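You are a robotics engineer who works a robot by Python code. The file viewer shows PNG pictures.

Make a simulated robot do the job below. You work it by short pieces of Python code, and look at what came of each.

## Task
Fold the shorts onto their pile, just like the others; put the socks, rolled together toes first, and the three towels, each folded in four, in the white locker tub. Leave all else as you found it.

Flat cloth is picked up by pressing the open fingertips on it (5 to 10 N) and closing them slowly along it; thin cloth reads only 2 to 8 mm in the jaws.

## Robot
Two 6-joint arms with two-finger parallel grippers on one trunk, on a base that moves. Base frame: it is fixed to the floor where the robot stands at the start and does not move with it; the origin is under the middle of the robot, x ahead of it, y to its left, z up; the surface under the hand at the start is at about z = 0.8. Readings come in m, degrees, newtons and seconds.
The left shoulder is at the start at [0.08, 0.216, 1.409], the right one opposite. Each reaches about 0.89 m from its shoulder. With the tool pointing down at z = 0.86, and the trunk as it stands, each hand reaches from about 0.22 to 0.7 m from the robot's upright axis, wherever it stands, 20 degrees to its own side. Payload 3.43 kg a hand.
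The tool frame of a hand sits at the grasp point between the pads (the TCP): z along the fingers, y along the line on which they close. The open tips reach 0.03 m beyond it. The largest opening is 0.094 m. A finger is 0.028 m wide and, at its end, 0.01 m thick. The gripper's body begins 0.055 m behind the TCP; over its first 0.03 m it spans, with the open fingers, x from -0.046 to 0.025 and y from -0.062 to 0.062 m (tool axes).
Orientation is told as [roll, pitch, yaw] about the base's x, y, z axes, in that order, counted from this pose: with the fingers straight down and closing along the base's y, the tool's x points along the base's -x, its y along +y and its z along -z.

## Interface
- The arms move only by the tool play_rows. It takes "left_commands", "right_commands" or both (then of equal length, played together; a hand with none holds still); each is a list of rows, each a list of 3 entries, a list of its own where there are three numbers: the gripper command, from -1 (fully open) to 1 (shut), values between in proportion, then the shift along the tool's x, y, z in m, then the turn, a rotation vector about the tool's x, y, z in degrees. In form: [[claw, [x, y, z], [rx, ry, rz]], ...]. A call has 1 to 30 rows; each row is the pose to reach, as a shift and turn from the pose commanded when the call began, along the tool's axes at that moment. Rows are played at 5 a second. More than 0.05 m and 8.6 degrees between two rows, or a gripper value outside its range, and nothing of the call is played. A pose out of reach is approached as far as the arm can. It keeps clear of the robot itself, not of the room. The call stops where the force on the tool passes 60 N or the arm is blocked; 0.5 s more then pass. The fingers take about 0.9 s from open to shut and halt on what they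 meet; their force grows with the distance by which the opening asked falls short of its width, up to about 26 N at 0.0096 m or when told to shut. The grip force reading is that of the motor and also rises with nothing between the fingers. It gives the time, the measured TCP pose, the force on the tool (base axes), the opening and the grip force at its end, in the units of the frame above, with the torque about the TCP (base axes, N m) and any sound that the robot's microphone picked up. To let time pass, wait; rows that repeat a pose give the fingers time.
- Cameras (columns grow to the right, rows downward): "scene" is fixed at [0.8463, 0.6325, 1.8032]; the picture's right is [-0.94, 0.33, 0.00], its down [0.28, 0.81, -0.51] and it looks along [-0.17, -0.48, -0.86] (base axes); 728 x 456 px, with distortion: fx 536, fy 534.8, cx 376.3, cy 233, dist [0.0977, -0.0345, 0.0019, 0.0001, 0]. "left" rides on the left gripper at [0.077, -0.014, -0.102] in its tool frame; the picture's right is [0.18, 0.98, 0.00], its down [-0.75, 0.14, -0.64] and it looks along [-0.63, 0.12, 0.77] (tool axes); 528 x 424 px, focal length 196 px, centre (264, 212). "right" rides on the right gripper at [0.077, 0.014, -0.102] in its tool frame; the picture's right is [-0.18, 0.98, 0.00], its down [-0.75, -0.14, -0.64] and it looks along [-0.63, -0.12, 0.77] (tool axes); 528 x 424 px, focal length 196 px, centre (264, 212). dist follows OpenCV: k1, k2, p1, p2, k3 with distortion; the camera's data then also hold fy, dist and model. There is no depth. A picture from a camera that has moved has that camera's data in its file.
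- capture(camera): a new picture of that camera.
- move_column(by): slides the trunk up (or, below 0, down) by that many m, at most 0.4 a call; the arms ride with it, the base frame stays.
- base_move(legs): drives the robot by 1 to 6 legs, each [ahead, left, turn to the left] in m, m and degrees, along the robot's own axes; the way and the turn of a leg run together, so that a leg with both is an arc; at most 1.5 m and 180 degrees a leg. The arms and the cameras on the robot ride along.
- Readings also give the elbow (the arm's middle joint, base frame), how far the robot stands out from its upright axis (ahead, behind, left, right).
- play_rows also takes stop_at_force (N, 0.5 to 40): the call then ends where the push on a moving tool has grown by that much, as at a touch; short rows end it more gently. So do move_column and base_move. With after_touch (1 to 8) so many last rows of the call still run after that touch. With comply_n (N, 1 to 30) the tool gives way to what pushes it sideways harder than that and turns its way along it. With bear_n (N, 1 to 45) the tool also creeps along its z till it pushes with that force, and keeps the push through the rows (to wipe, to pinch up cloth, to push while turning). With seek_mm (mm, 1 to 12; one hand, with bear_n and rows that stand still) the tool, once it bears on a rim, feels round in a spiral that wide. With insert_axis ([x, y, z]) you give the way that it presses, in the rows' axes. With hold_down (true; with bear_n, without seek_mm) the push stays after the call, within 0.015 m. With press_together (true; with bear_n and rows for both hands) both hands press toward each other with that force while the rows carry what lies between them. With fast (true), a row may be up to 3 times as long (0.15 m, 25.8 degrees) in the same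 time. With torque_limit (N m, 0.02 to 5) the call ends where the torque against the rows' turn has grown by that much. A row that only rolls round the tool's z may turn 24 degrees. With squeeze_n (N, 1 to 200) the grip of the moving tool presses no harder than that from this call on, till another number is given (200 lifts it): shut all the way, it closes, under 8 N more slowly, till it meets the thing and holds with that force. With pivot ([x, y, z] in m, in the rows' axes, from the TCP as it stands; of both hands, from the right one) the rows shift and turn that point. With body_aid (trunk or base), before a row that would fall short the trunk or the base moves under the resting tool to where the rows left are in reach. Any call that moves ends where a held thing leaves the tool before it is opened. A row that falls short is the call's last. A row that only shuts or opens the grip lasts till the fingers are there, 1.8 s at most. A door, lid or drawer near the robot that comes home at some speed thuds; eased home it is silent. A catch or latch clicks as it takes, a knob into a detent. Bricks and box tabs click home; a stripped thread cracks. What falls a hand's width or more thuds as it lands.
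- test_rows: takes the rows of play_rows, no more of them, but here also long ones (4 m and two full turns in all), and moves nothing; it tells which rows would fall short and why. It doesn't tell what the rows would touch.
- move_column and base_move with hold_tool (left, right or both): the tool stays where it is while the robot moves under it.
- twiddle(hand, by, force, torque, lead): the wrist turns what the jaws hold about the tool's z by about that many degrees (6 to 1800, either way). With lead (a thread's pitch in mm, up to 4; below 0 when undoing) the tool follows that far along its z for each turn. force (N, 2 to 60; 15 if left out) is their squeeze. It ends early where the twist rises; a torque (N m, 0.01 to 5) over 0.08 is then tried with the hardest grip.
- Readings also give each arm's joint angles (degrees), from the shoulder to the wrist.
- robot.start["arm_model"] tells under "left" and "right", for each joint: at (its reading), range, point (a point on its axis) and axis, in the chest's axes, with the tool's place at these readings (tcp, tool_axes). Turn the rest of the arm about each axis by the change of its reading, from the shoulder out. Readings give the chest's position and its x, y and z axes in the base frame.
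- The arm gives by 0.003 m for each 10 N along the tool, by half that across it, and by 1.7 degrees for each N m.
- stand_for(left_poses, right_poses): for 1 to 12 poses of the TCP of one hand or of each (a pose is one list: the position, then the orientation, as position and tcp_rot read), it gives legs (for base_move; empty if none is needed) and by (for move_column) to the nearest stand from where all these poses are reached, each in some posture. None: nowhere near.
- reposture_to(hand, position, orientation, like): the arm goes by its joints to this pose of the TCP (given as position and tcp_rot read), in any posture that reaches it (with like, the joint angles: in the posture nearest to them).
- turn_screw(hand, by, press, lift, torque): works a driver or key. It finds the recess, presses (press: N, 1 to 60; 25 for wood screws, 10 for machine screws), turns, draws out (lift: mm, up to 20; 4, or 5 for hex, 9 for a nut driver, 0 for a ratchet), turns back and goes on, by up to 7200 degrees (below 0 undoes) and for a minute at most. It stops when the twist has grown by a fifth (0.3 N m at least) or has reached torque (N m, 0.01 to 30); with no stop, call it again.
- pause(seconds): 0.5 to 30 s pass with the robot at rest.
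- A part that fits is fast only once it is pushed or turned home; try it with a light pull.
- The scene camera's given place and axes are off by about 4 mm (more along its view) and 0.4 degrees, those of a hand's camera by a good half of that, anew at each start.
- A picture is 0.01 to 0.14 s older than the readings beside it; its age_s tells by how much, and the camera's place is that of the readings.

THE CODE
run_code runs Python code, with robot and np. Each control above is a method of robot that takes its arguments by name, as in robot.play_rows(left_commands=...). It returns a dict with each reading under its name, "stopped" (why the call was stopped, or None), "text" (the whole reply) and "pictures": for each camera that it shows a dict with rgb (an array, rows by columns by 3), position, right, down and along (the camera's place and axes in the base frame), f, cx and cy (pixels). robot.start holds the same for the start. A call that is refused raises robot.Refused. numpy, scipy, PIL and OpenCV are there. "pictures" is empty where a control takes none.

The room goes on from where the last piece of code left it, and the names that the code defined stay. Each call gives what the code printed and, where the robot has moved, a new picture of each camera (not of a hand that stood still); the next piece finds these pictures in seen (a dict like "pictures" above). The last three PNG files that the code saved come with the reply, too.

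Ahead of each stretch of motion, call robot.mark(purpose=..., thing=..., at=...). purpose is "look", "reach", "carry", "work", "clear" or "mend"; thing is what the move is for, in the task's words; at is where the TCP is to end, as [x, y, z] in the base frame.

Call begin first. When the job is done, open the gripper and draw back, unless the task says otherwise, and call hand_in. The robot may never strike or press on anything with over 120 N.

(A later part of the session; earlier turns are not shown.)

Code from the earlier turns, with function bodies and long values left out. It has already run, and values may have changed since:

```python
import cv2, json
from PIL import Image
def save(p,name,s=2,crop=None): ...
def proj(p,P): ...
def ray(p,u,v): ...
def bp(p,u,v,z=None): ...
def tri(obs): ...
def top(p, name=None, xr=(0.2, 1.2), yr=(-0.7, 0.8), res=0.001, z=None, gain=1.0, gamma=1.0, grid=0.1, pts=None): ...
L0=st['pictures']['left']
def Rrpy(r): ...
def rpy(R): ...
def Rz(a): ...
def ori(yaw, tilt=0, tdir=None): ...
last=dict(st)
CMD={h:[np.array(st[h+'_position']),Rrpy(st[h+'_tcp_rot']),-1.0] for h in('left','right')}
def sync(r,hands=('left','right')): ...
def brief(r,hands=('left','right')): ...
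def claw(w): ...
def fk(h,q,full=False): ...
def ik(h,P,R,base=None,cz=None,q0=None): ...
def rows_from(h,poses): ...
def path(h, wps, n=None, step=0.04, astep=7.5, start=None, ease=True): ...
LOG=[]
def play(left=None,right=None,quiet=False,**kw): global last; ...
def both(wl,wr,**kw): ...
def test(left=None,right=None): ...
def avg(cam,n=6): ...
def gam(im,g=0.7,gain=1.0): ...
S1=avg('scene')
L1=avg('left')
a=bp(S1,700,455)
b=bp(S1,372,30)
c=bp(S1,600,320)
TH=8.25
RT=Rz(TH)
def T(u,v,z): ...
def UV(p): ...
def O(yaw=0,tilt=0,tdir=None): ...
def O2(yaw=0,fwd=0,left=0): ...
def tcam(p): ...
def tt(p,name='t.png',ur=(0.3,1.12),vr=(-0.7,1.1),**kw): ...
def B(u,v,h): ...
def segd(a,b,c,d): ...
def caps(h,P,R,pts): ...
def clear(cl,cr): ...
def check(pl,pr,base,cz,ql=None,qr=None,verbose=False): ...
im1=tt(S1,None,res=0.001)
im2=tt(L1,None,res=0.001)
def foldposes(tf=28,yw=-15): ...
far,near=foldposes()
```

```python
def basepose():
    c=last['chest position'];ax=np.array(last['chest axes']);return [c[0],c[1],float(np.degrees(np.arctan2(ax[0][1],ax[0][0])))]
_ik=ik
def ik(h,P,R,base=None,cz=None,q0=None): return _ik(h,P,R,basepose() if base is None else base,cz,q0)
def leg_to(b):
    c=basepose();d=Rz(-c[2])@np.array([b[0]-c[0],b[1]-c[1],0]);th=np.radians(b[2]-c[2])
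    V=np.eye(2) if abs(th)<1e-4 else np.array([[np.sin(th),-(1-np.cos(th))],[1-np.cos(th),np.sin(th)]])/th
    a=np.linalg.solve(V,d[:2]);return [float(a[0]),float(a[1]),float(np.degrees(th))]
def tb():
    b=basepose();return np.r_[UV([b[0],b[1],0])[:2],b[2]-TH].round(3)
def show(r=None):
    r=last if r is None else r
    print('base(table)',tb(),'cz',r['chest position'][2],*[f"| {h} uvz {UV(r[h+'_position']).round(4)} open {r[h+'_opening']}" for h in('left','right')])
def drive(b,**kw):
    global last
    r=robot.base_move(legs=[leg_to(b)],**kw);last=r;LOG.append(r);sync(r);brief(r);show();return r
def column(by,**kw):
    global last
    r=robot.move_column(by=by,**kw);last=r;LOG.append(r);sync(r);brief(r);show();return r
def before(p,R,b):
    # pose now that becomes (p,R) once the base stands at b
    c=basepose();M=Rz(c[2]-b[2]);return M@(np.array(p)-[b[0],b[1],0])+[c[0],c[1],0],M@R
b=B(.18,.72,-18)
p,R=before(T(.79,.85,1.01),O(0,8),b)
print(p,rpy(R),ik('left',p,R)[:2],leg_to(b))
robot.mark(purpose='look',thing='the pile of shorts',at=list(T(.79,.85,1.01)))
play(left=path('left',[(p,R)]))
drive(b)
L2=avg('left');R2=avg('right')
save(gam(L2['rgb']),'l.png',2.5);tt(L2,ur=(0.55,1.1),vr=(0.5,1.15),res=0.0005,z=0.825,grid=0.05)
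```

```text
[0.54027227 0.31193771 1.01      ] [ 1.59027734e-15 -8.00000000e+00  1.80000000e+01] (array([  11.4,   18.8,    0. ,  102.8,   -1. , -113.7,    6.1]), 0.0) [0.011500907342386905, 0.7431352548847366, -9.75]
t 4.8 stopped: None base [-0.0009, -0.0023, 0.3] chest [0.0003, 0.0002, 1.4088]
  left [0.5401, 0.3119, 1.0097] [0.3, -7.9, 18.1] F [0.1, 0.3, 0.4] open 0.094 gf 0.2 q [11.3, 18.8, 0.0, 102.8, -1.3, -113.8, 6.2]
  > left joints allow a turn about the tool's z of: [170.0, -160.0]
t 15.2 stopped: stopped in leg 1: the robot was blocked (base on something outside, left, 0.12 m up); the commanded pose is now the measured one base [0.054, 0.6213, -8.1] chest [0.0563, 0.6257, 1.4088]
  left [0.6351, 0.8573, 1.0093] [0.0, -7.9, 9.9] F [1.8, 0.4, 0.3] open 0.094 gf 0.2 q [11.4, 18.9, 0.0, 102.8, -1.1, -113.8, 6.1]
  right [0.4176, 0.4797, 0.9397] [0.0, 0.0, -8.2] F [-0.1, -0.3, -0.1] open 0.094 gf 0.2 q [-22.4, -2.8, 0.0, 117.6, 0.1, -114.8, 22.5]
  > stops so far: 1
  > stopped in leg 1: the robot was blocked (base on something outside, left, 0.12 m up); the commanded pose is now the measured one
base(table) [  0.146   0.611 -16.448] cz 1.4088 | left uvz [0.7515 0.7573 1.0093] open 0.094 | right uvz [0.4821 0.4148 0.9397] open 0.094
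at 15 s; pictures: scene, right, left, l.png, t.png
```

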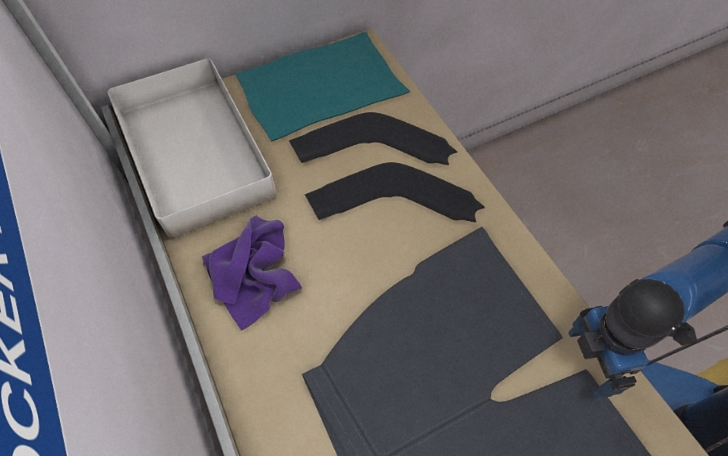

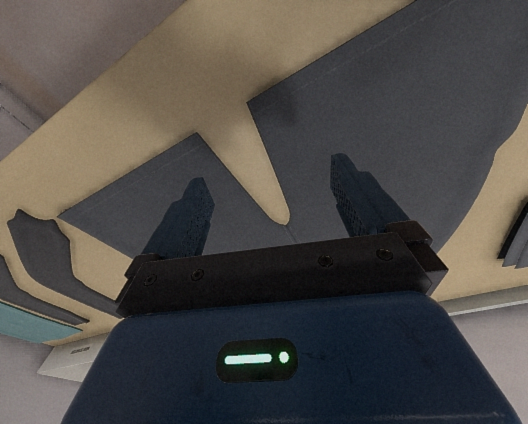

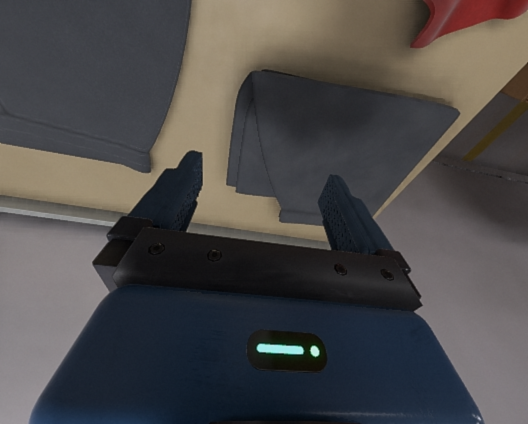

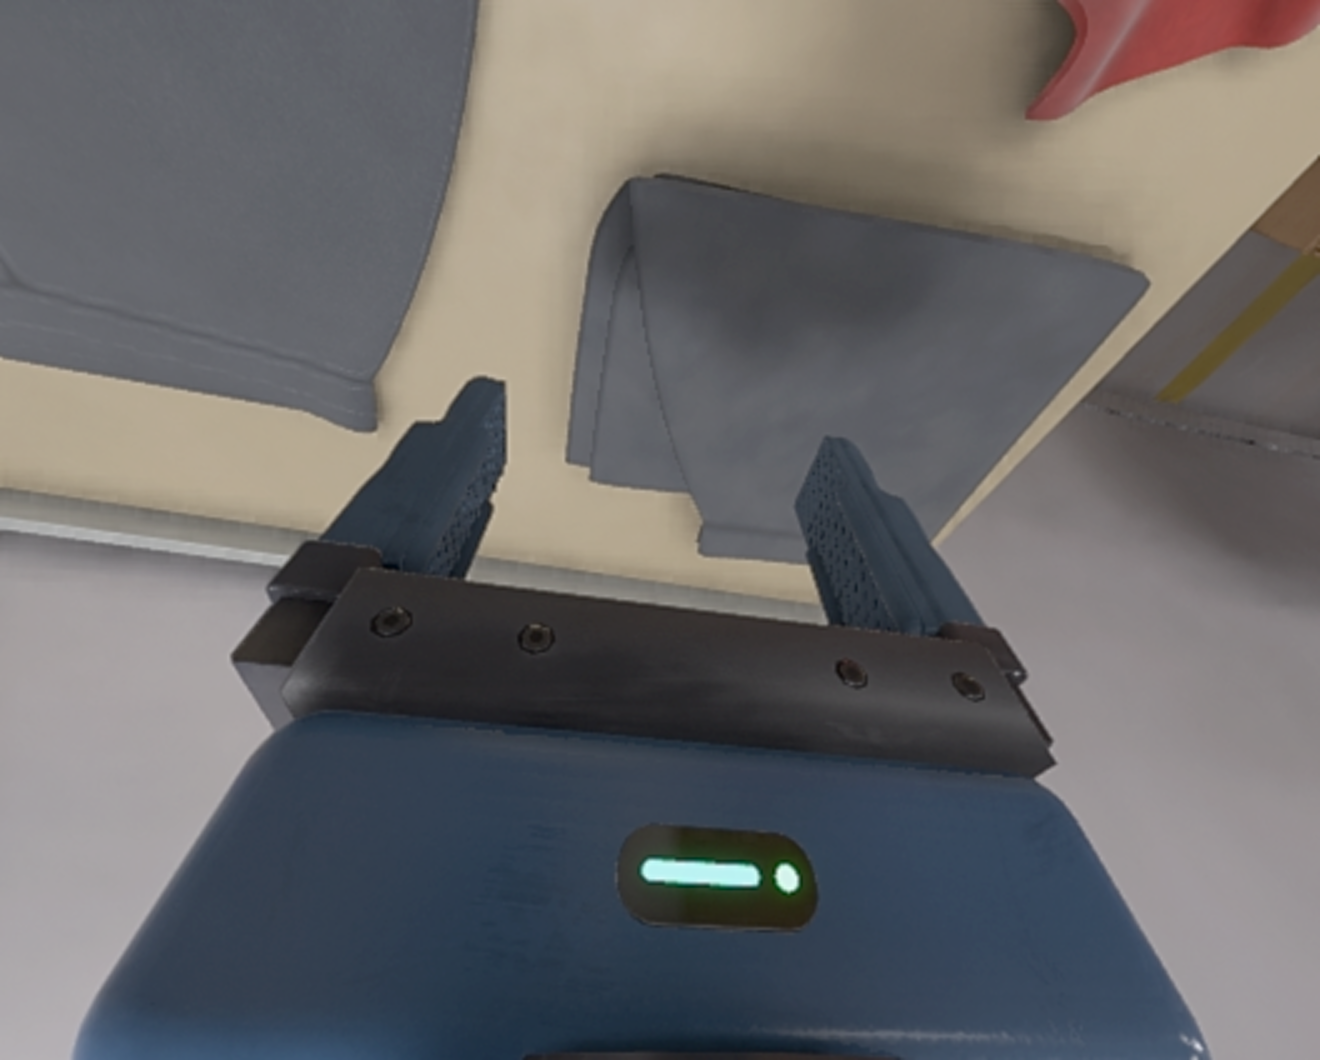

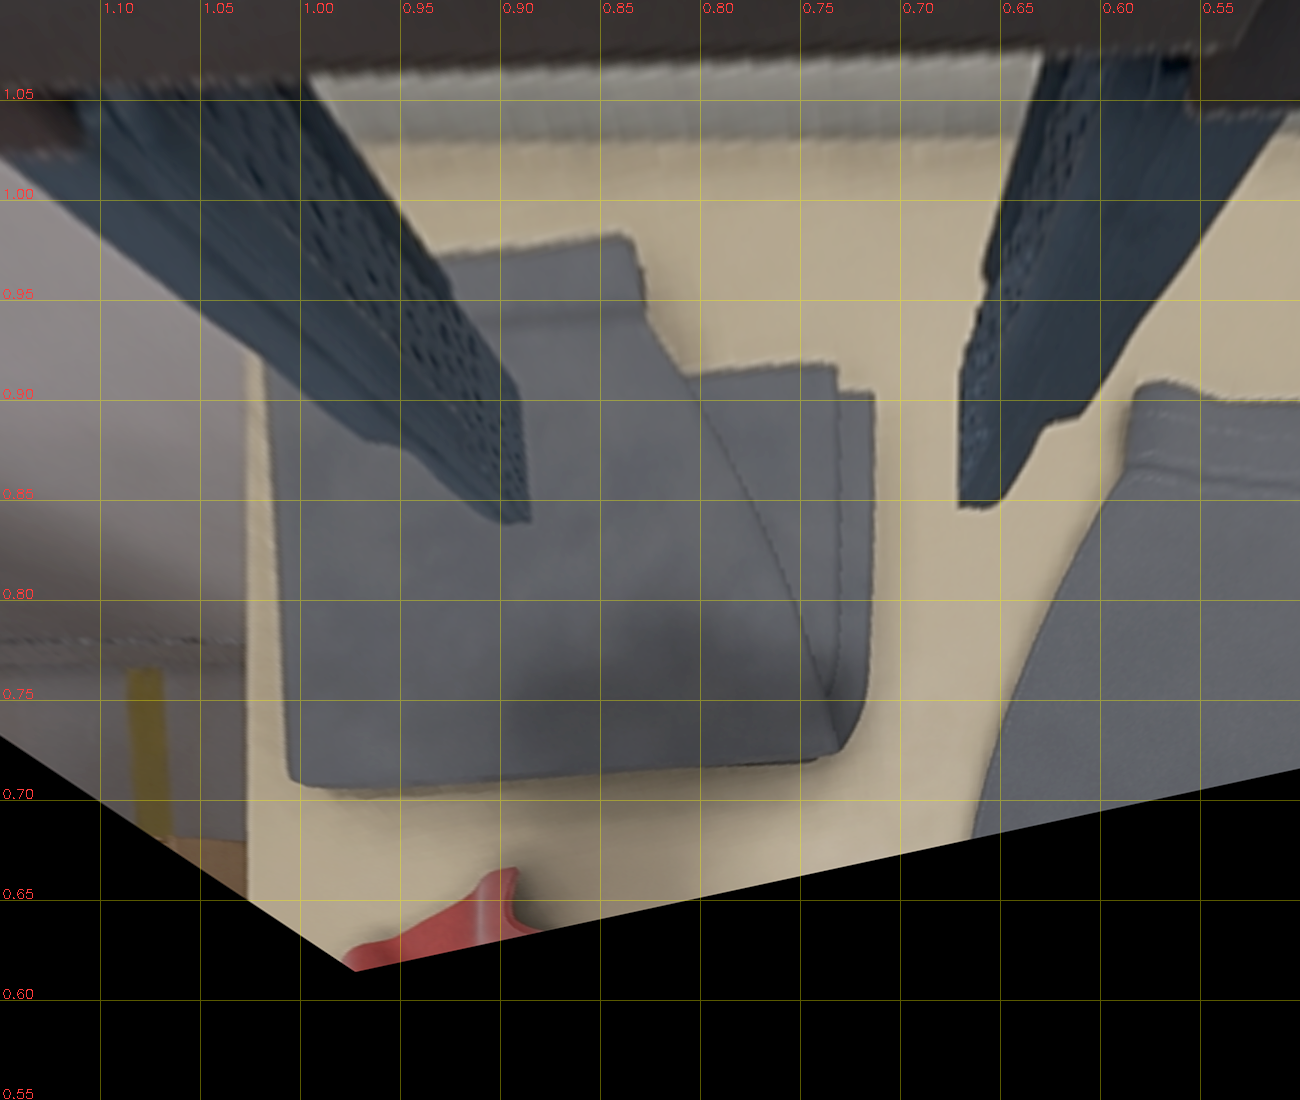

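```python
def crop(p,box,s,g=0.6,gain=1.3,ticks=10):
    im=gam(p['rgb'],g,gain)[box[1]:box[3],box[0]:box[2]]
    im=cv2.resize(np.ascontiguousarray(im),None,fx=s,fy=s,interpolation=cv2.INTER_CUBIC)
    if ticks:
        for x in range(-(-box[0]//ticks)*ticks,box[2],ticks):
            c=int((x-box[0]+.5)*s);cv2.line(im,(c,0),(c,8),(255,255,0),1);cv2.putText(im,str(x),(c-10,20),0,0.35,(255,255,0),1)
        for y in range(-(-box[1]//ticks)*ticks,box[3],ticks):
            c=int((y-box[1]+.5)*s);cv2.line(im,(0,c),(8,c),(255,255,0),1);cv2.putText(im,str(y),(10,c+4),0,0.35,(255,255,0),1)
    return im
def sv(im,name): Image.fromarray(im).save(name)
sv(crop(L2,(215,55,470,240),6,0.8,1.8),'a.png')
sv(crop(L1,(250,155,380,250),10,0.8,1.8),'b.png')
a=crop(L0,(460,255,528,335),10,0.7,1.8);b=crop(R2,(480,195,528,275),10,0.7,1.8)
sv(np.hstack([a,b]),'c.png')
print('carton foot',UV(bp(L2,1255/2.5,232/2.5,0)),UV(bp(L2,1310/2.5,250/2.5,0)))
```

```text
carton foot [0.73365599 1.9095545  0.        ] [0.73555739 2.0471705  0.        ]
at 15 s; pictures: a.png, b.png, c.png
```

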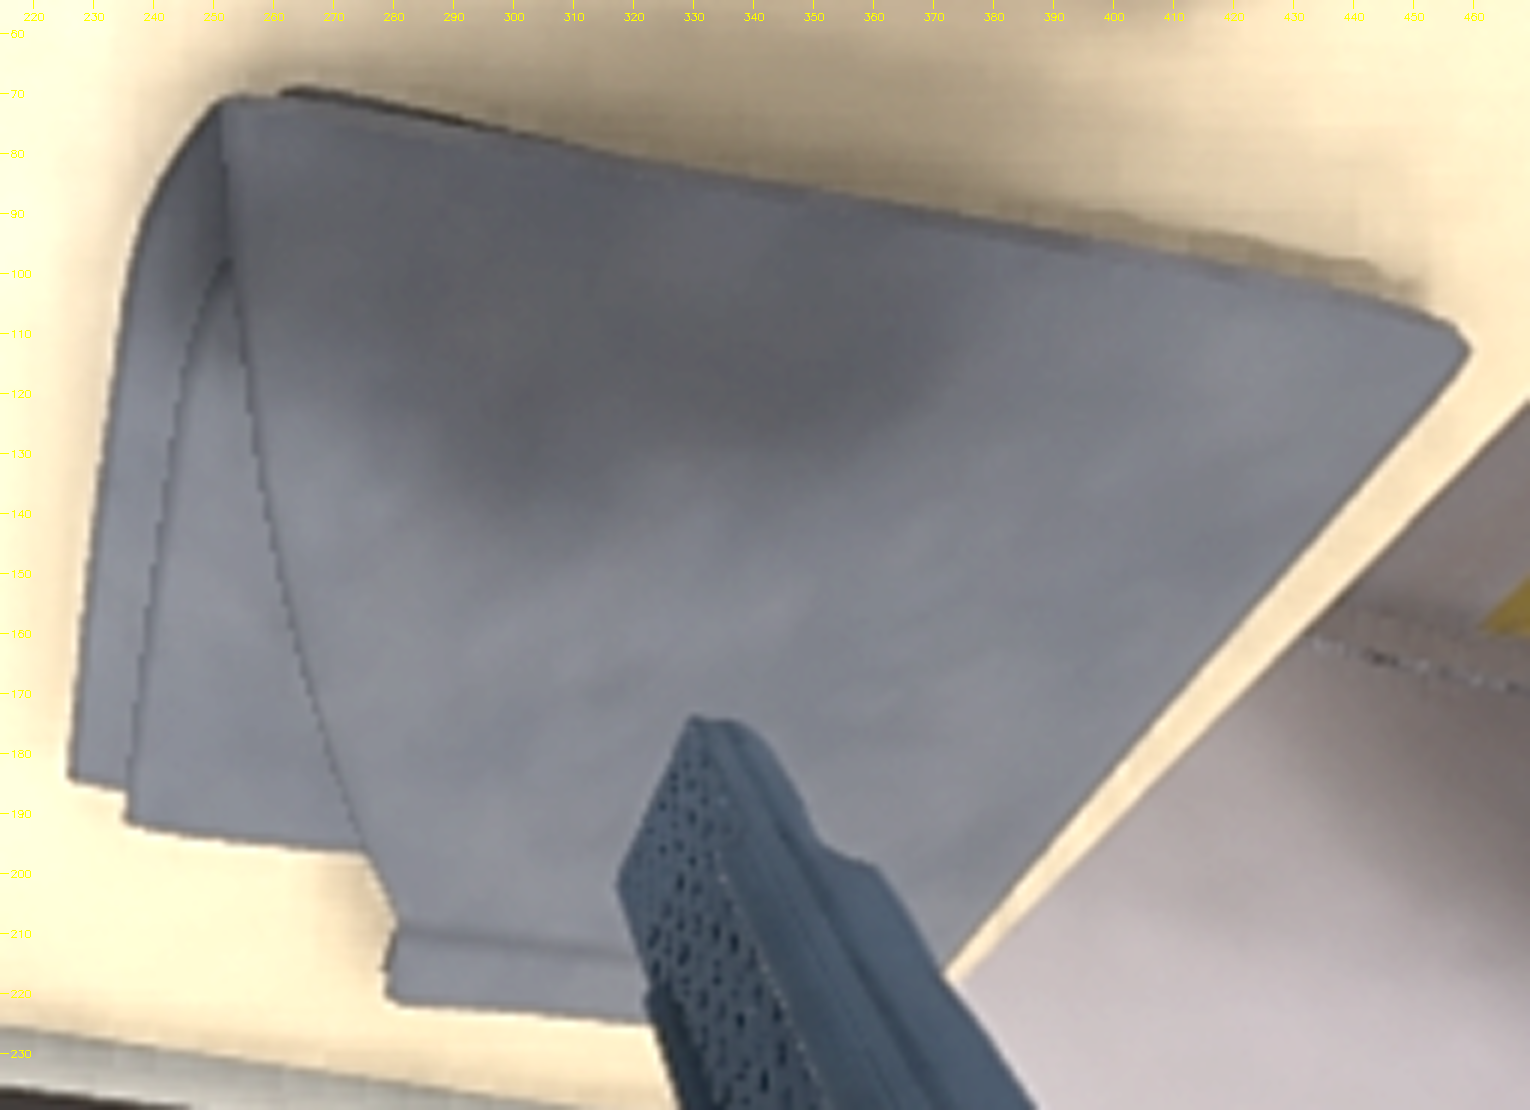

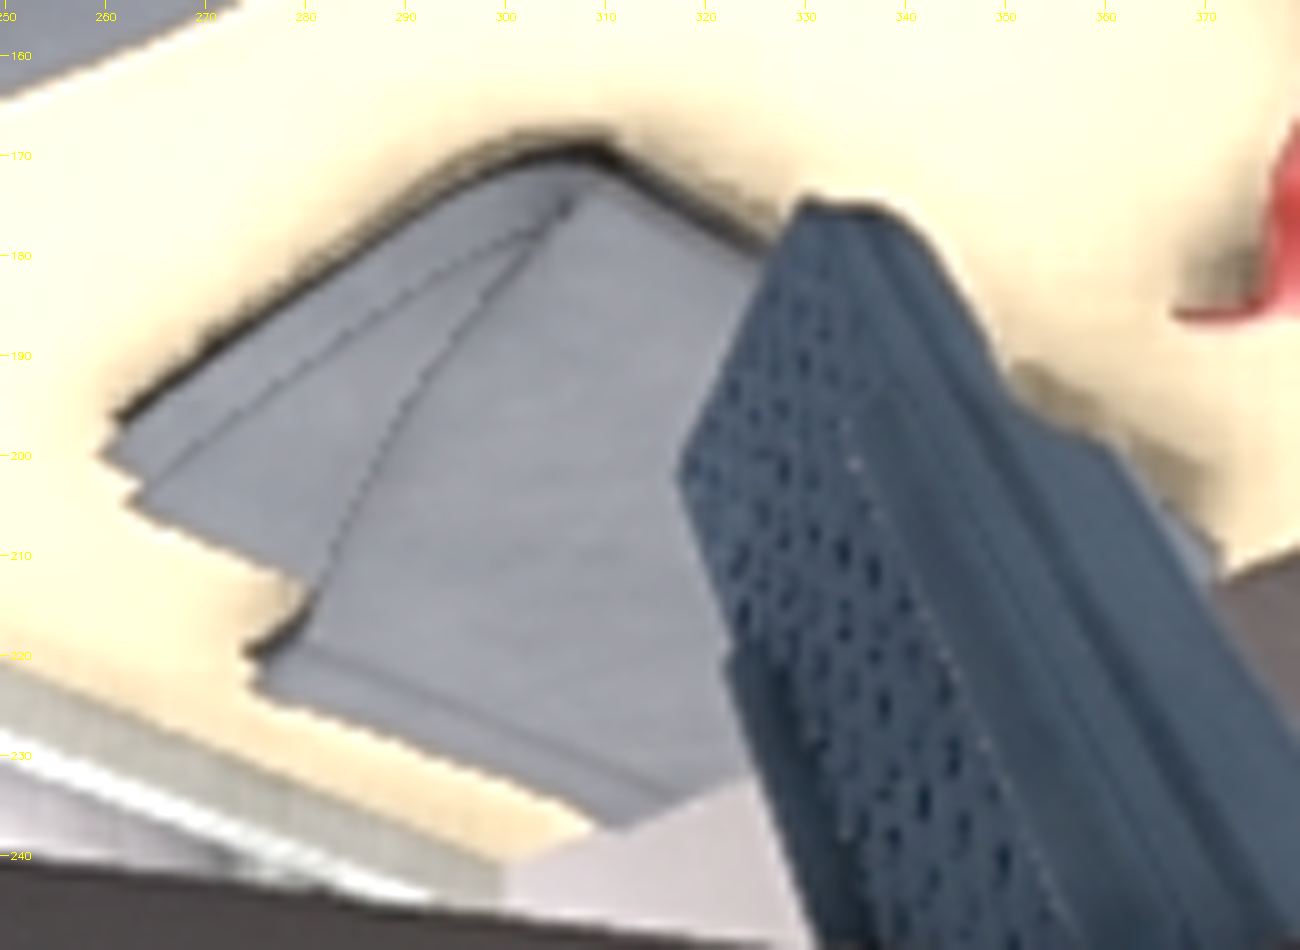

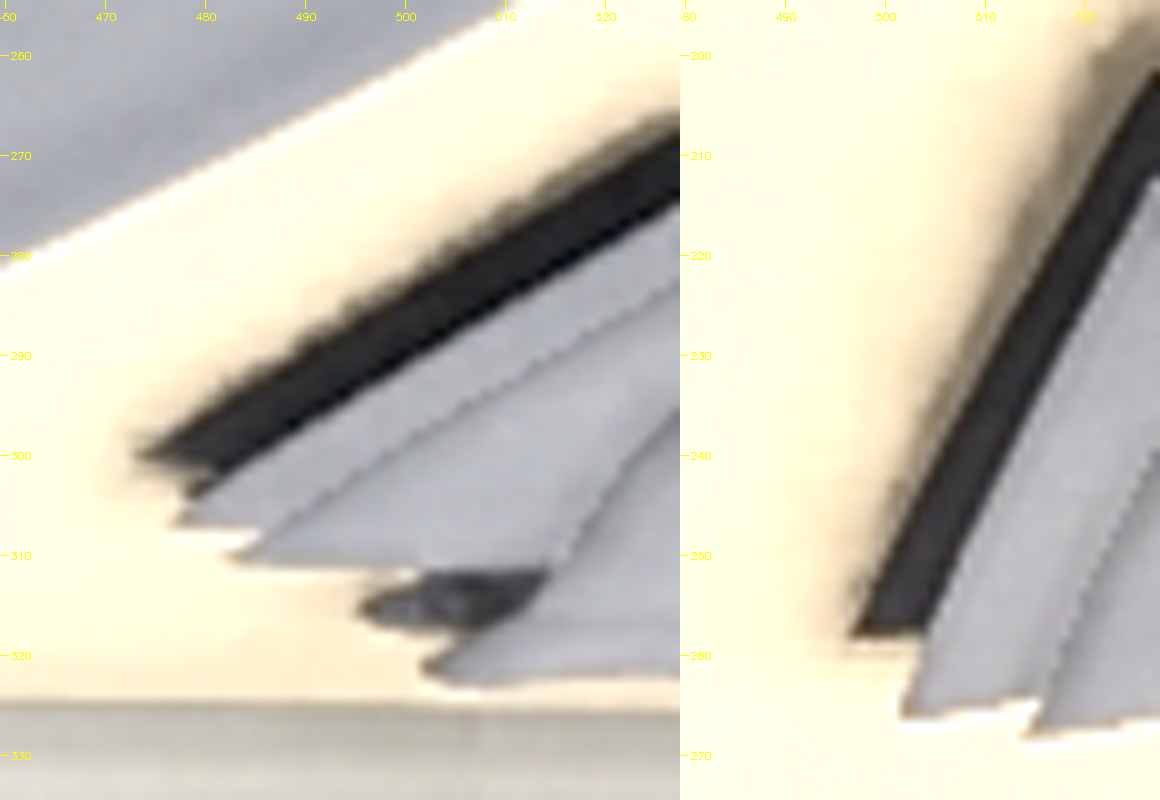

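```python
def triT(obs):
    X,e=tri(obs);return UV(X).round(4),e
print('hem1',triT([(L2,226,184),(L1,259.5,200),(L0,476.5,307),(R2,501.7,266)]))
print('hem2',triT([(L2,235,191.5),(L1,262,204.7),(L0,482,310.5),(R2,514,268.3)]))
print('waist',triT([(L2,279,221),(L1,274.5,223),(L0,501.5,321.5)]))
print('nearR',triT([(L2,252,71),(L1,308,172)]))
print('nearL',triT([(L2,459,112),(L1,371.5,210)]))
print('blackhem',triT([(L0,473,300),(R2,496.5,258)]))
for pos,o in[(T(.36,.98,1.02),O(50,5)),(T(.33,1.0,1.0),O(45,0)),(T(.40,1.0,1.0),O(60,0))]:
    print(ik('left',pos,o)[:2])
```

```text
hem1 (array([0.9097, 0.7123, 0.8169]), [0.0003, 0.0006, 0.0012, 0.0017])
hem2 (array([0.9204, 0.7306, 0.8209]), [0.0005, 0.0004, 0.0018, 0.0021])
waist (array([0.985 , 0.8364, 0.8201]), [0.0011, 0.0005, 0.0016])
nearR (array([0.7255, 0.7309, 0.8212]), [0.0005, 0.0005])
nearL (array([0.7108, 1.0031, 0.8233]), [0.0014, 0.0014])
blackhem (array([0.9062, 0.714 , 0.8013]), [0.0016, 0.0016])
(array([  85.5,  -23.8,    0. ,  147. ,    1.9, -115. ,  -18.1]), 21.5)
(array([  93.5,  -22.8,    0. ,  143.7,   -0. , -115. ,  -32.1]), 24.2)
(array([  76.7,  -18.7,    0. ,  140.4,   -0. , -115. ,   -0.3]), 27.7)
at 15 s; pictures: none, as the robot has not moved
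```

```python
tgt=(T(.30,1.16,.97),O(15,0))
P=path('left',[(T(.56,1.02,.99),O(10,4)),tgt])
q=None
for p,R,c in P:
    q,e,_=ik('left',p,R,q0=q);print(e,end=' ')
print(q)
r=test(left=P)
```

```text
0.0 2.2 5.2 8.0 10.3 12.3 13.8 15.0 16.1 16.9 17.4 17.4 17.0 16.2 15.1 13.8 [ 103.8    3.2    0.   115.    -0.  -115.   -72.3]
left hand would fall short: row 3, 4, 5, 6, 7, 8, 9, 10, 11, 12, 13, 14, 15, 16 (row 3: joint 5 at its end (1 is at the shoulder); short by 0.037 m and 1.0 degrees; the last pose is in reach with the trunk moved by 0.05 m; with body_aid the robot looks for a place from which the rows are in reach)
at 15 s; pictures: scene
```

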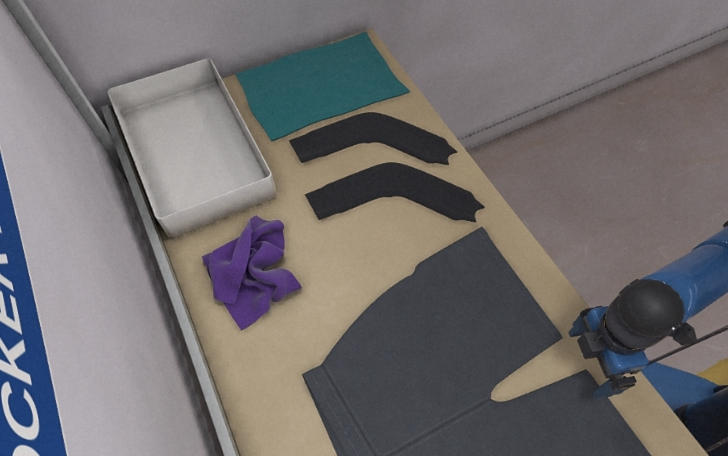

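```python
tgt=(T(.35,1.10,.97),O(20,12,85))
P=path('left',[(T(.56,.99,.99),O(10,12,40)),tgt])
q=None;E=[]
for p,R,c in P:
    q,e,_=ik('left',p,R,q0=q);E.append(e)
print(E,q)
if max(E)<3:
    robot.mark(purpose='look',thing='what the base touched on the floor',at=list(tgt[0]))
    k=len(P)//3
    play(left=P)
    L3=avg('left');sv(crop(L3,(0,0,528,330),2.8,0.6,1.2,20),'a.png')
    tt(L3,ur=(-0.2,1.0),vr=(0.3,1.9),z=0.0,gamma=0.55)
```

```text
[0.0, 0.0, 0.9, 0.8, 0.0, 0.0, 0.0, 0.0, 0.0, 0.0, 0.0, 0.0, 0.0, 0.0] [  92.9   -9.7    0.   129.4   -1.9 -107.8  -57.2]
t 18.6 stopped: None base [0.054, 0.6212, -8.1] chest [0.0559, 0.6239, 1.4088]
  left [0.1883, 1.1374, 0.9706] [10.9, -4.9, 27.7] F [1.5, -2.0, 0.6] open 0.094 gf 0.0 q [92.8, -9.5, 0.0, 129.4, -2.0, -108.0, -57.3]
  > left joints allow a turn about the tool's z of: [110.0, -230.0]
  > stops so far: 1
at 19 s; pictures: scene, left, a.png, t.png
```

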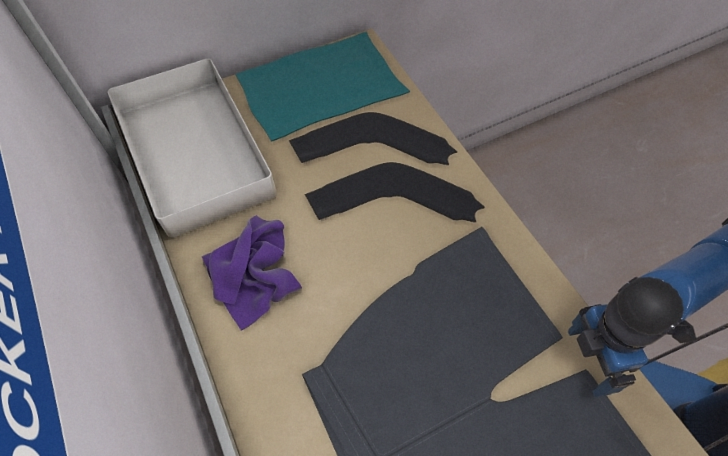

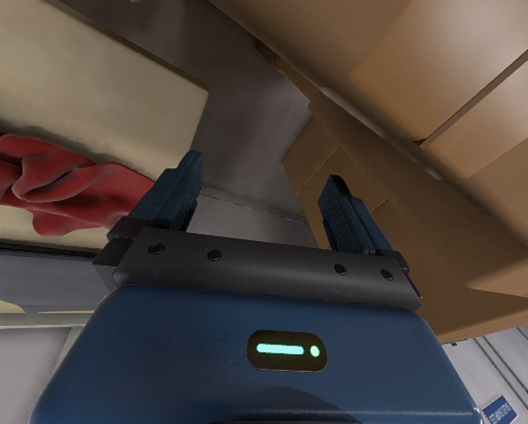

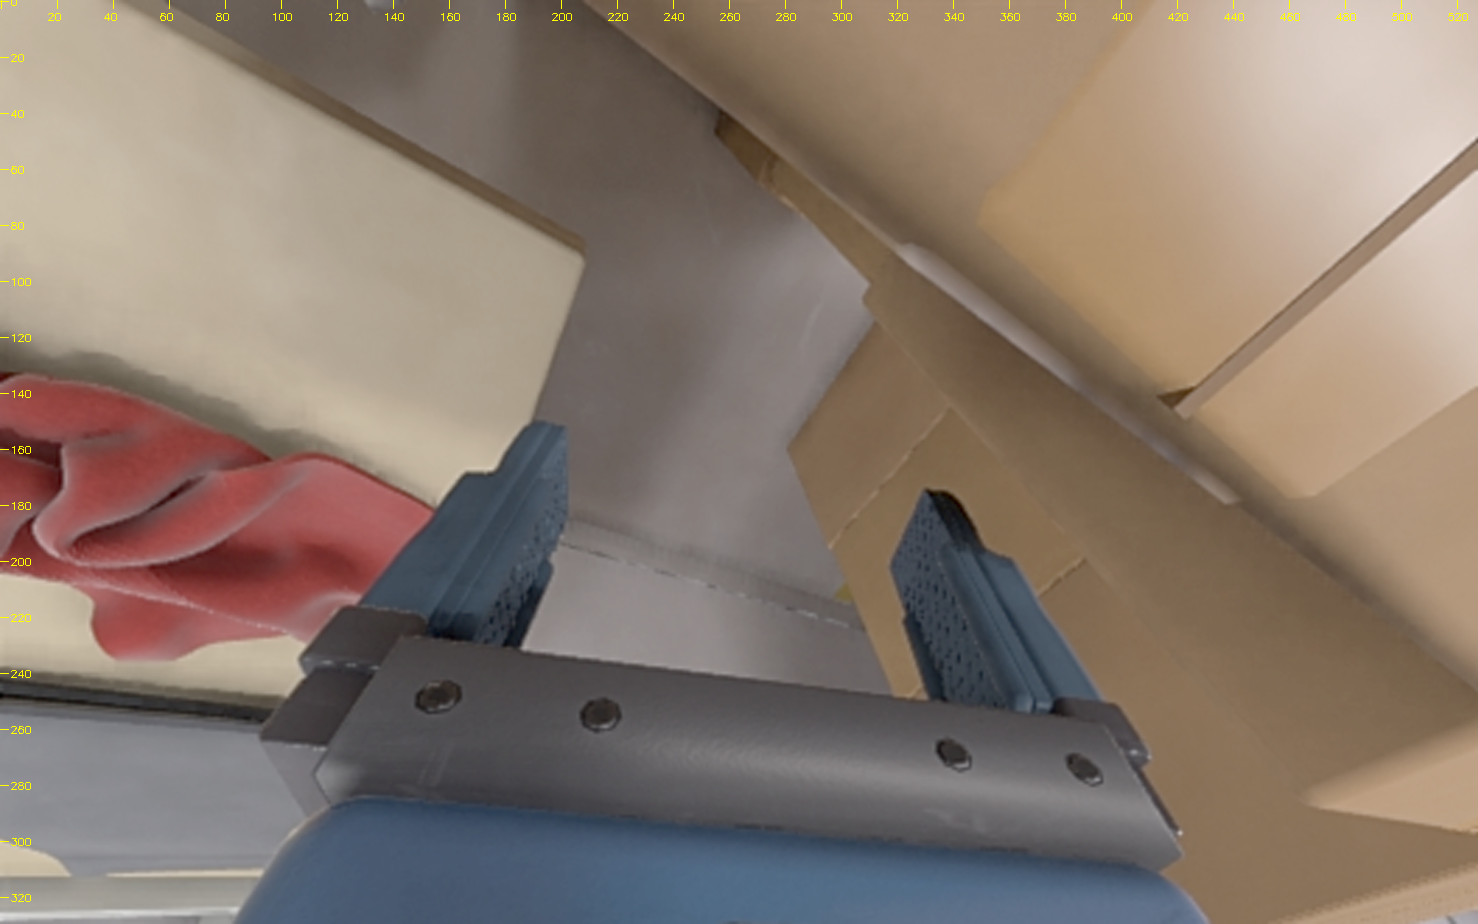

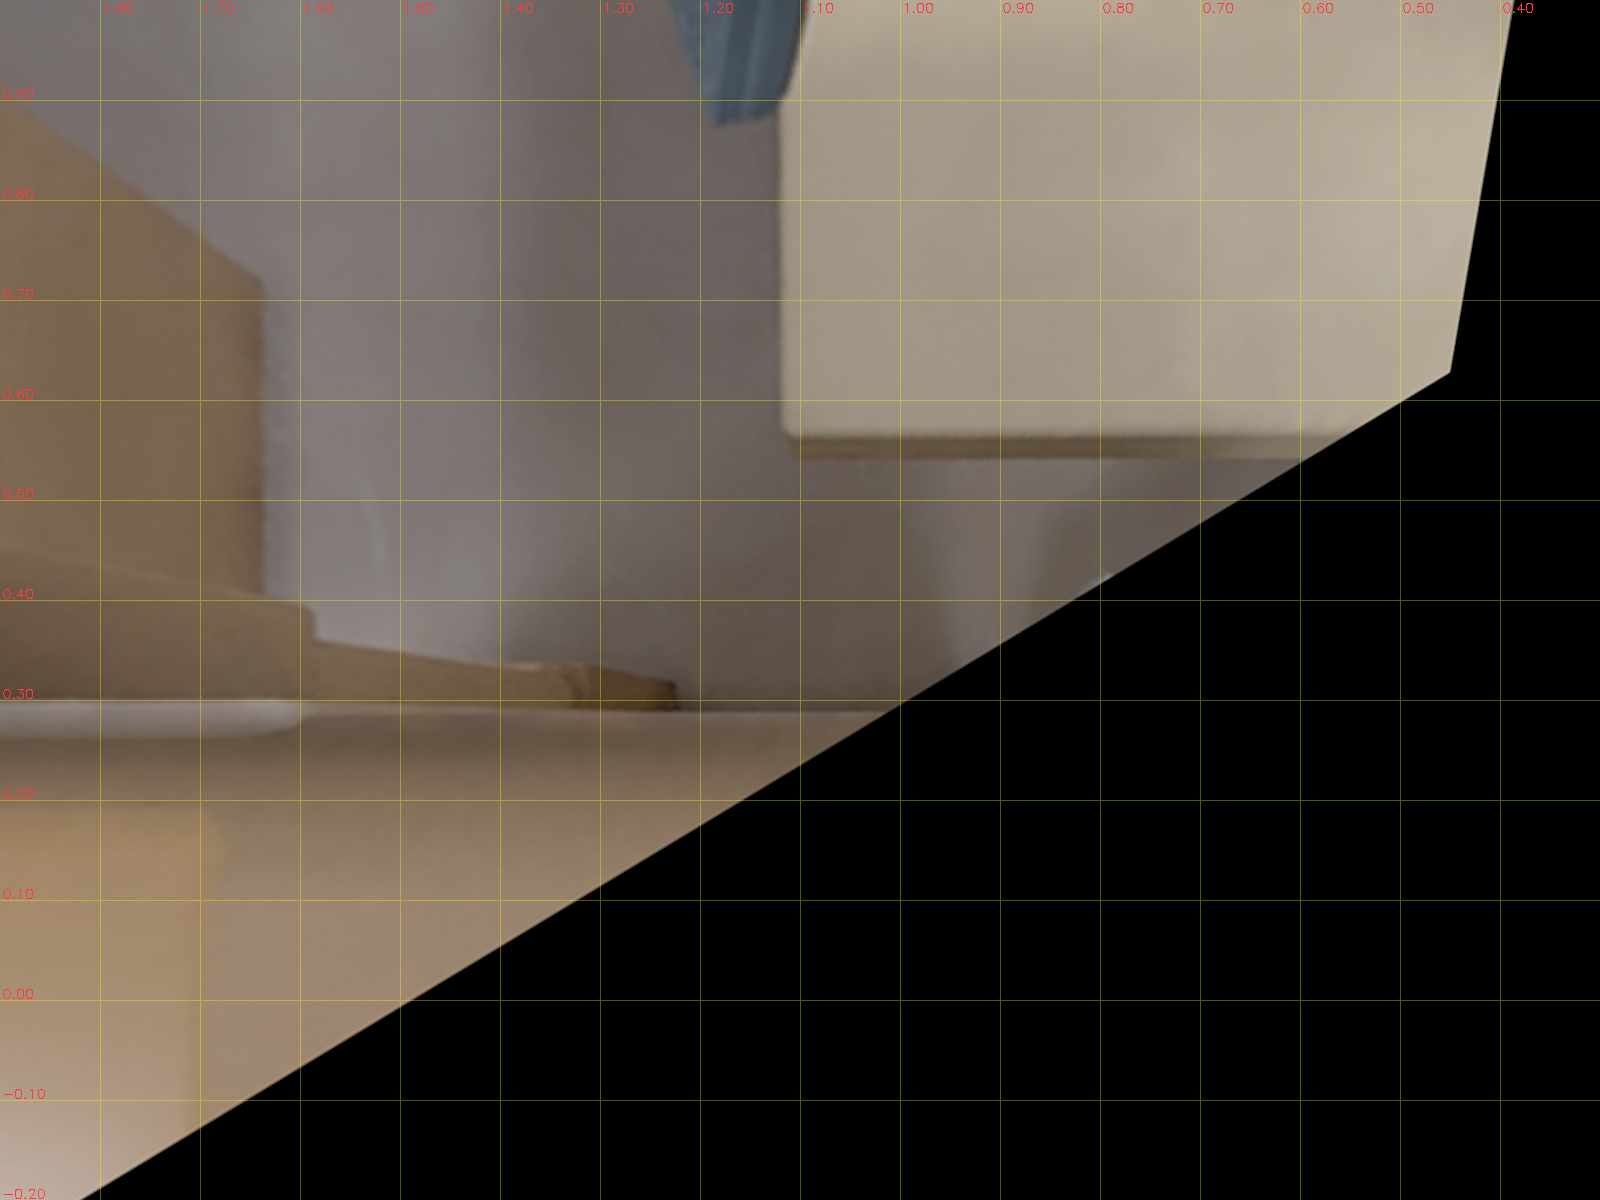

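```python
b0=tb();print(b0)
def foldposes(tf=28,yw=-15,tn=10,uf=.885):
    far=[(T(uf,.565,.833),O(yw,tf)),(T(uf,.535,.90),O(yw,tf)),(T(uf,.225,.90),O(yw,tf)),(T(uf,.195,.845),O(yw-10,tf))]
    near=[(T(.475,.68,.83),O2(0,tn,0)),(T(.475,.535,.95),O2(0,tn+2,5)),(T(.475,.225,.95),O2(0,tn+2,5)),(T(.475,.085,.845),O2(0,10,15))]
    return far,near
for tf in(25,32):
  for tn in(10,20):
    far,near=foldposes(tf,-10,tn)
    o=check(far[:2],near[:2],B(*b0),1.4088)+check(far[2:],near[2:],B(b0[0],b0[1]-.31,b0[2]),1.4088)
    print(tf,tn,[(a,b,float(c)) for a,b,c in o])
far,near=foldposes(30,-10,12)
check(far[:2],near[:2],B(*b0),1.4088,verbose=True)
print(UV(L3['position']),UV(last['left_elbow']))
sv(crop(L2,(60,90,200,200),9,0.8,1.8),'a.png')
print(triT([(L2,150,172),(L1,217.5,181)]),triT([(L2,150,151),(L1,224.5,172)]))
```

```text
[  0.145   0.609 -16.437]
25 10 [(0.0, 0.0, 0.067), (0.0, 0.0, 0.069), (0.0, 0.0, 0.069), (8.8, 0.0, 0.25)]
25 20 [(0.0, 0.0, 0.096), (0.0, 0.0, 0.084), (0.0, 0.0, 0.084), (8.8, 0.0, 0.25)]
32 10 [(0.0, 0.0, 0.018), (0.0, 0.0, 0.064), (0.0, 0.0, 0.064), (0.0, 0.0, 0.239)]
32 20 [(0.0, 0.0, 0.046), (0.0, 0.0, 0.075), (0.0, 0.0, 0.075), (0.0, 0.0, 0.239)]
0.0 0.0 0.033 [ -6.3  38.9   0.   31.8  -9.5 -41.7  18.3] [-64.3   7.9   0.   84.4  -8.9 -84.2  48.1] elbows [0.52 0.69 1.15] [0.22 0.44 1.06]
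0.0 0.0 0.067 [ -9.2  35.8   0.   50.2  -9.2 -57.2  18.6] [ -43.9   -6.4    0.   122.    -2.  -100.8   26.8] elbows [0.5  0.69 1.14] [0.16 0.38 1.04]
[0.28101411 1.03842278 1.0614    ] [0.27639426 0.77031111 1.045     ]
(array([0.9198, 0.5736, 0.8111]), [0.0009, 0.0009]) (array([0.8835, 0.5761, 0.8002]), [0.0022, 0.0022])
at 19 s; pictures: a.png
```

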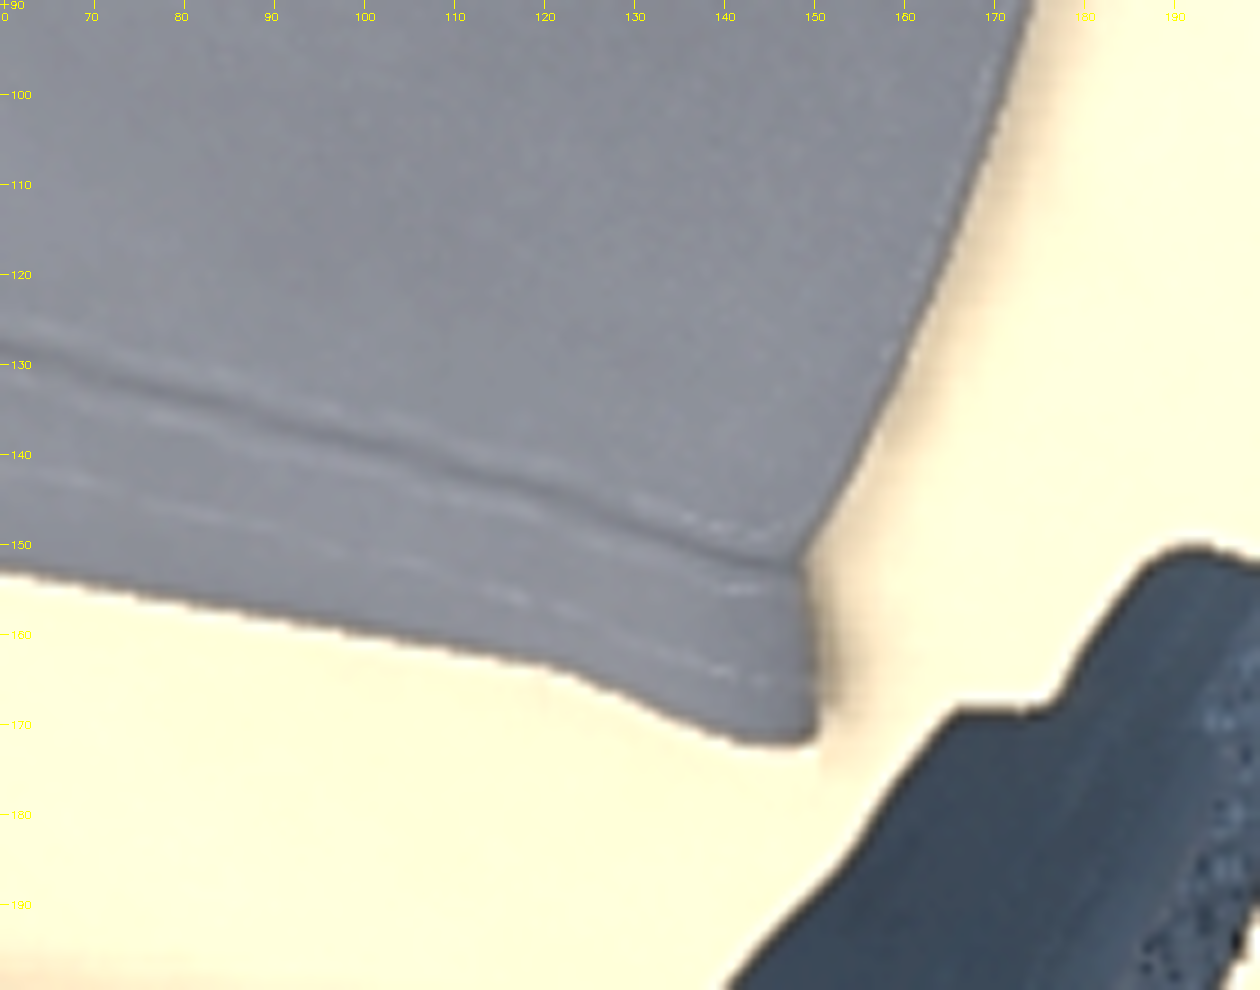

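```python
def tip(u,v,z,R):
    # TCP such that the middle of the fingertip line is over (u,v) and its lowest corner at height z
    low=0.012*abs(R[2,0])
    return T(u,v,z+low)-R[:,2]*0.03
def chk(pl=None,pr=None):
    n=len(pl if pl is not None else pr)
    pl=pl if pl is not None else [CMD['left']]*n;pr=pr if pr is not None else [CMD['right']]*n
    n=max(len(pl),len(pr));pl=list(pl)+[pl[-1]]*(n-len(pl));pr=list(pr)+[pr[-1]]*(n-len(pr))
    o=np.array(check(pl,pr,basepose(),last['chest position'][2],last['left_joint angles'],last['right_joint angles']),float)
    print('rows',n,'ik err L/R',o[:,0].max(),o[:,1].max(),'min clear',o[:,2].min(),'at',o[:,2].argmin())
    return o
Rf=O(-8,26);Rn=O(0,15)
pf=tip(.892,.542,.825,Rf);pn=tip(.468,.662,.825,Rn)
w=claw(.05)
pl,pr=both([(T(.56,.99,.99),O(10,14,40)),(T(.80,.72,.95),O(0,18),w),(pf+[0,0,0.03],Rf),(pf,Rf)],[(pn+T(0,-.06,.05),Rn,w),(pn,Rn)])
o=chk(pl,pr)
if o[:,:2].max()<3 and o[:,2].min()>0.02:
    robot.mark(purpose='reach',thing='the shorts',at=list(pf))
    play(pl,pr);show()
```

```text
rows 23 ik err L/R 0.0 0.0 min clear 0.001 at 18
at 19 s; pictures: none, as the robot has not moved
```

```python
Rf=O(-8,24);Rn=O(0,20)
pf=tip(.892,.542,.822,Rf);pn=tip(.468,.662,.818,Rn)
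pl,pr=both([(T(.56,.99,.99),O(10,14,40)),(T(.78,.72,.95),O(0,14),w),(pf+T(0,0.02,0.035),O(-8,21)),(pf,Rf)],[(pn+T(0,-.10,.015),Rn,w),(pn,Rn)])
o=chk(pl,pr);print(o[:,2])
if o[:,:2].max()<3 and o[:,2].min()>0.025:
    robot.mark(purpose='reach',thing='the shorts',at=list(pf))
    play(pl,pr);show()
```

```text
rows 21 ik err L/R 0.0 0.0 min clear 0.044 at 16
[0.263 0.257 0.252 0.247 0.242 0.236 0.227 0.212 0.193 0.173 0.151 0.127
 0.104 0.082 0.062 0.049 0.044 0.049 0.058 0.063 0.077]
t 22.5 stopped: None base [0.054, 0.6212, -8.1] chest [0.0553, 0.6243, 1.4088]
  left [0.7209, 0.7712, 0.9362] [0.0, -16.5, 5.5] F [1.2, -0.7, -0.1] open 0.0519 gf 0.1 q [1.2, 24.5, 0.0, 79.0, -3.6, -87.4, 12.1]
  right [0.3656, 0.655, 0.8588] [-0.2, -20.0, 8.3] F [1.3, 0.9, 0.3] open 0.0502 gf 0.0 q [-60.2, -7.0, 0.0, 104.9, -13.9, -83.4, 43.6]
  > right hand out of reach, approached as far as the arm can: row 16 (row 16: the arm would meet the robot's body; short by 0.012 m and 0.0 degrees)
  > left joints allow a turn about the tool's z of: [180.0, -160.0]
  > right joints allow a turn about the tool's z of: [120.0, -210.0]
  > stops so far: 1
base(table) [  0.144   0.61  -16.431] cz 1.4088 | left uvz [0.8241 0.6598 0.9362] open 0.0519 | right uvz [0.4558 0.5958 0.8588] open 0.0502
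at 22 s; pictures: scene, right, left
```

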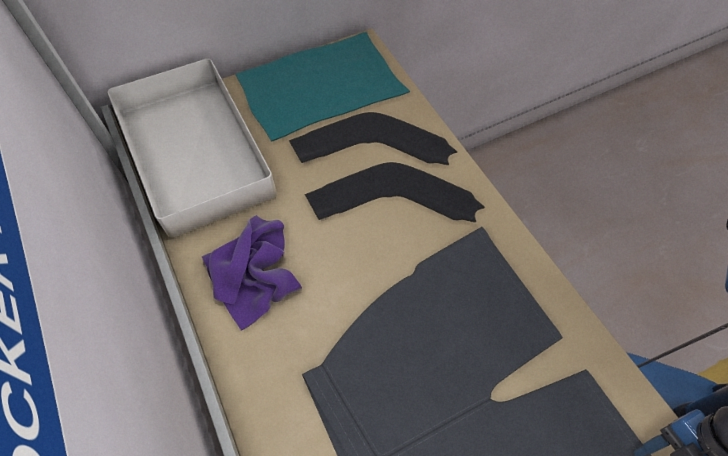

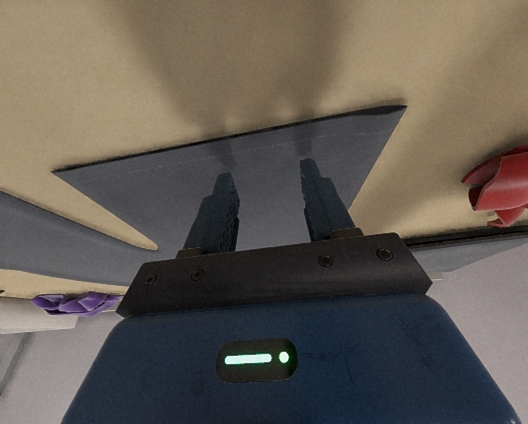

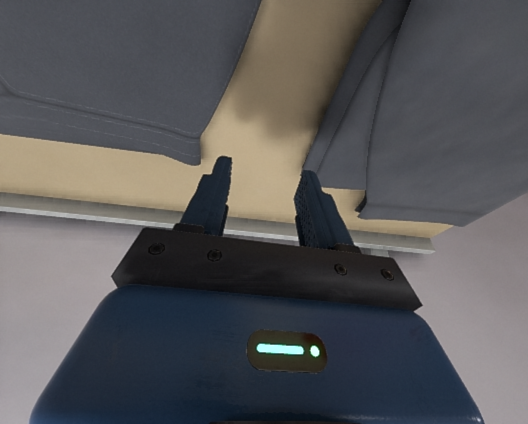

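```python
def tst(left=None,right=None):
    D={h:list(p) for h,p in(('left',left),('right',right)) if p is not None}
    n=max(len(p) for p in D.values())
    for h in D: D[h]+= [D[h][-1]]*(n-len(D[h]))
    idx=np.unique(np.linspace(0,n-1,min(n,30)).round().astype(int))
    r=robot.test_rows(**{h+'_commands':rows_from(h,[D[h][i] for i in idx]) for h in D});return r['text']
sync(last);CMD['left'][2]=CMD['right'][2]=w
for tn,un in[(0,.468),(6,.468),(12,.468),(6,.49),(12,.49),(18,.49)]:
    Rn=O(0,tn);pn=tip(un,.662,.81,Rn)
    pl,pr=both([(pf+T(0,0.02,0.035),O(-8,21)),(pf,Rf)],[(pn,Rn)])
    print(tn,un,tst(pl,pr)[:260]);chk(pl,pr)
```

```text
0 0.468 right hand would fall short: row 3, 4, 5 (row 3: the arm would meet the robot's body; short by 0.009 m and 3.0 degrees; no clear posture reaches the last pose from here; it does with the base 0.0 m ahead and 0.1 to the left; it does with the tool turned by [9.
rows 5 ik err L/R 0.0 0.0 min clear 0.018 at 3
6 0.468 right hand would fall short: row 1, 2, 3, 4, 5 (row 1: the arm would meet the robot's body; short by 0.011 m and 2.0 degrees; no clear posture reaches the last pose from here; it does with the base 0.0 m ahead and 0.1 to the left; it does with the tool turned 
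rows 5 ik err L/R 0.0 0.0 min clear 0.03 at 3
12 0.468 right hand would fall short: row 1, 2, 3, 4, 5 (row 1: the arm would meet the robot's body; short by 0.011 m and 1.0 degrees; no clear posture reaches the last pose from here; it does with the base 0.0 m ahead and 0.1 to the left; it does with the tool turned 
rows 5 ik err L/R 0.0 0.0 min clear 0.043 at 1
6 0.49 right hand would fall short: row 3, 4, 5 (row 3: the arm would meet the robot's body; short by 0.009 m and 2.0 degrees; no clear posture reaches the last pose from here; it does with the base 0.0 m ahead and 0.1 to the left; it does with the tool turned by [9.
rows 5 ik err L/R 0.0 0.0 min clear 0.02 at 3
12 0.49 right hand would fall short: row 1, 2, 3, 4, 5 (row 1: the arm would meet the robot's body; short by 0.012 m and 1.0 degrees; no clear posture reaches the last pose from here; it does with the base 0.0 m ahead and 0.1 to the left; it does with the tool turned 
rows 5 ik err L/R 0.0 0.0 min clear 0.033 at 3
18 0.49 right hand would fall short: row 1, 2, 3, 4, 5 (row 1: the arm would meet the robot's body; short by 0.012 m and 0.0 degrees; no clear posture reaches the last pose from here; it does with the base 0.0 m ahead and 0.1 to the left; it does with the tool turned 
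rows 5 ik err L/R 0.0 0.0 min clear 0.045 at 1
at 22 s; pictures: scene
```

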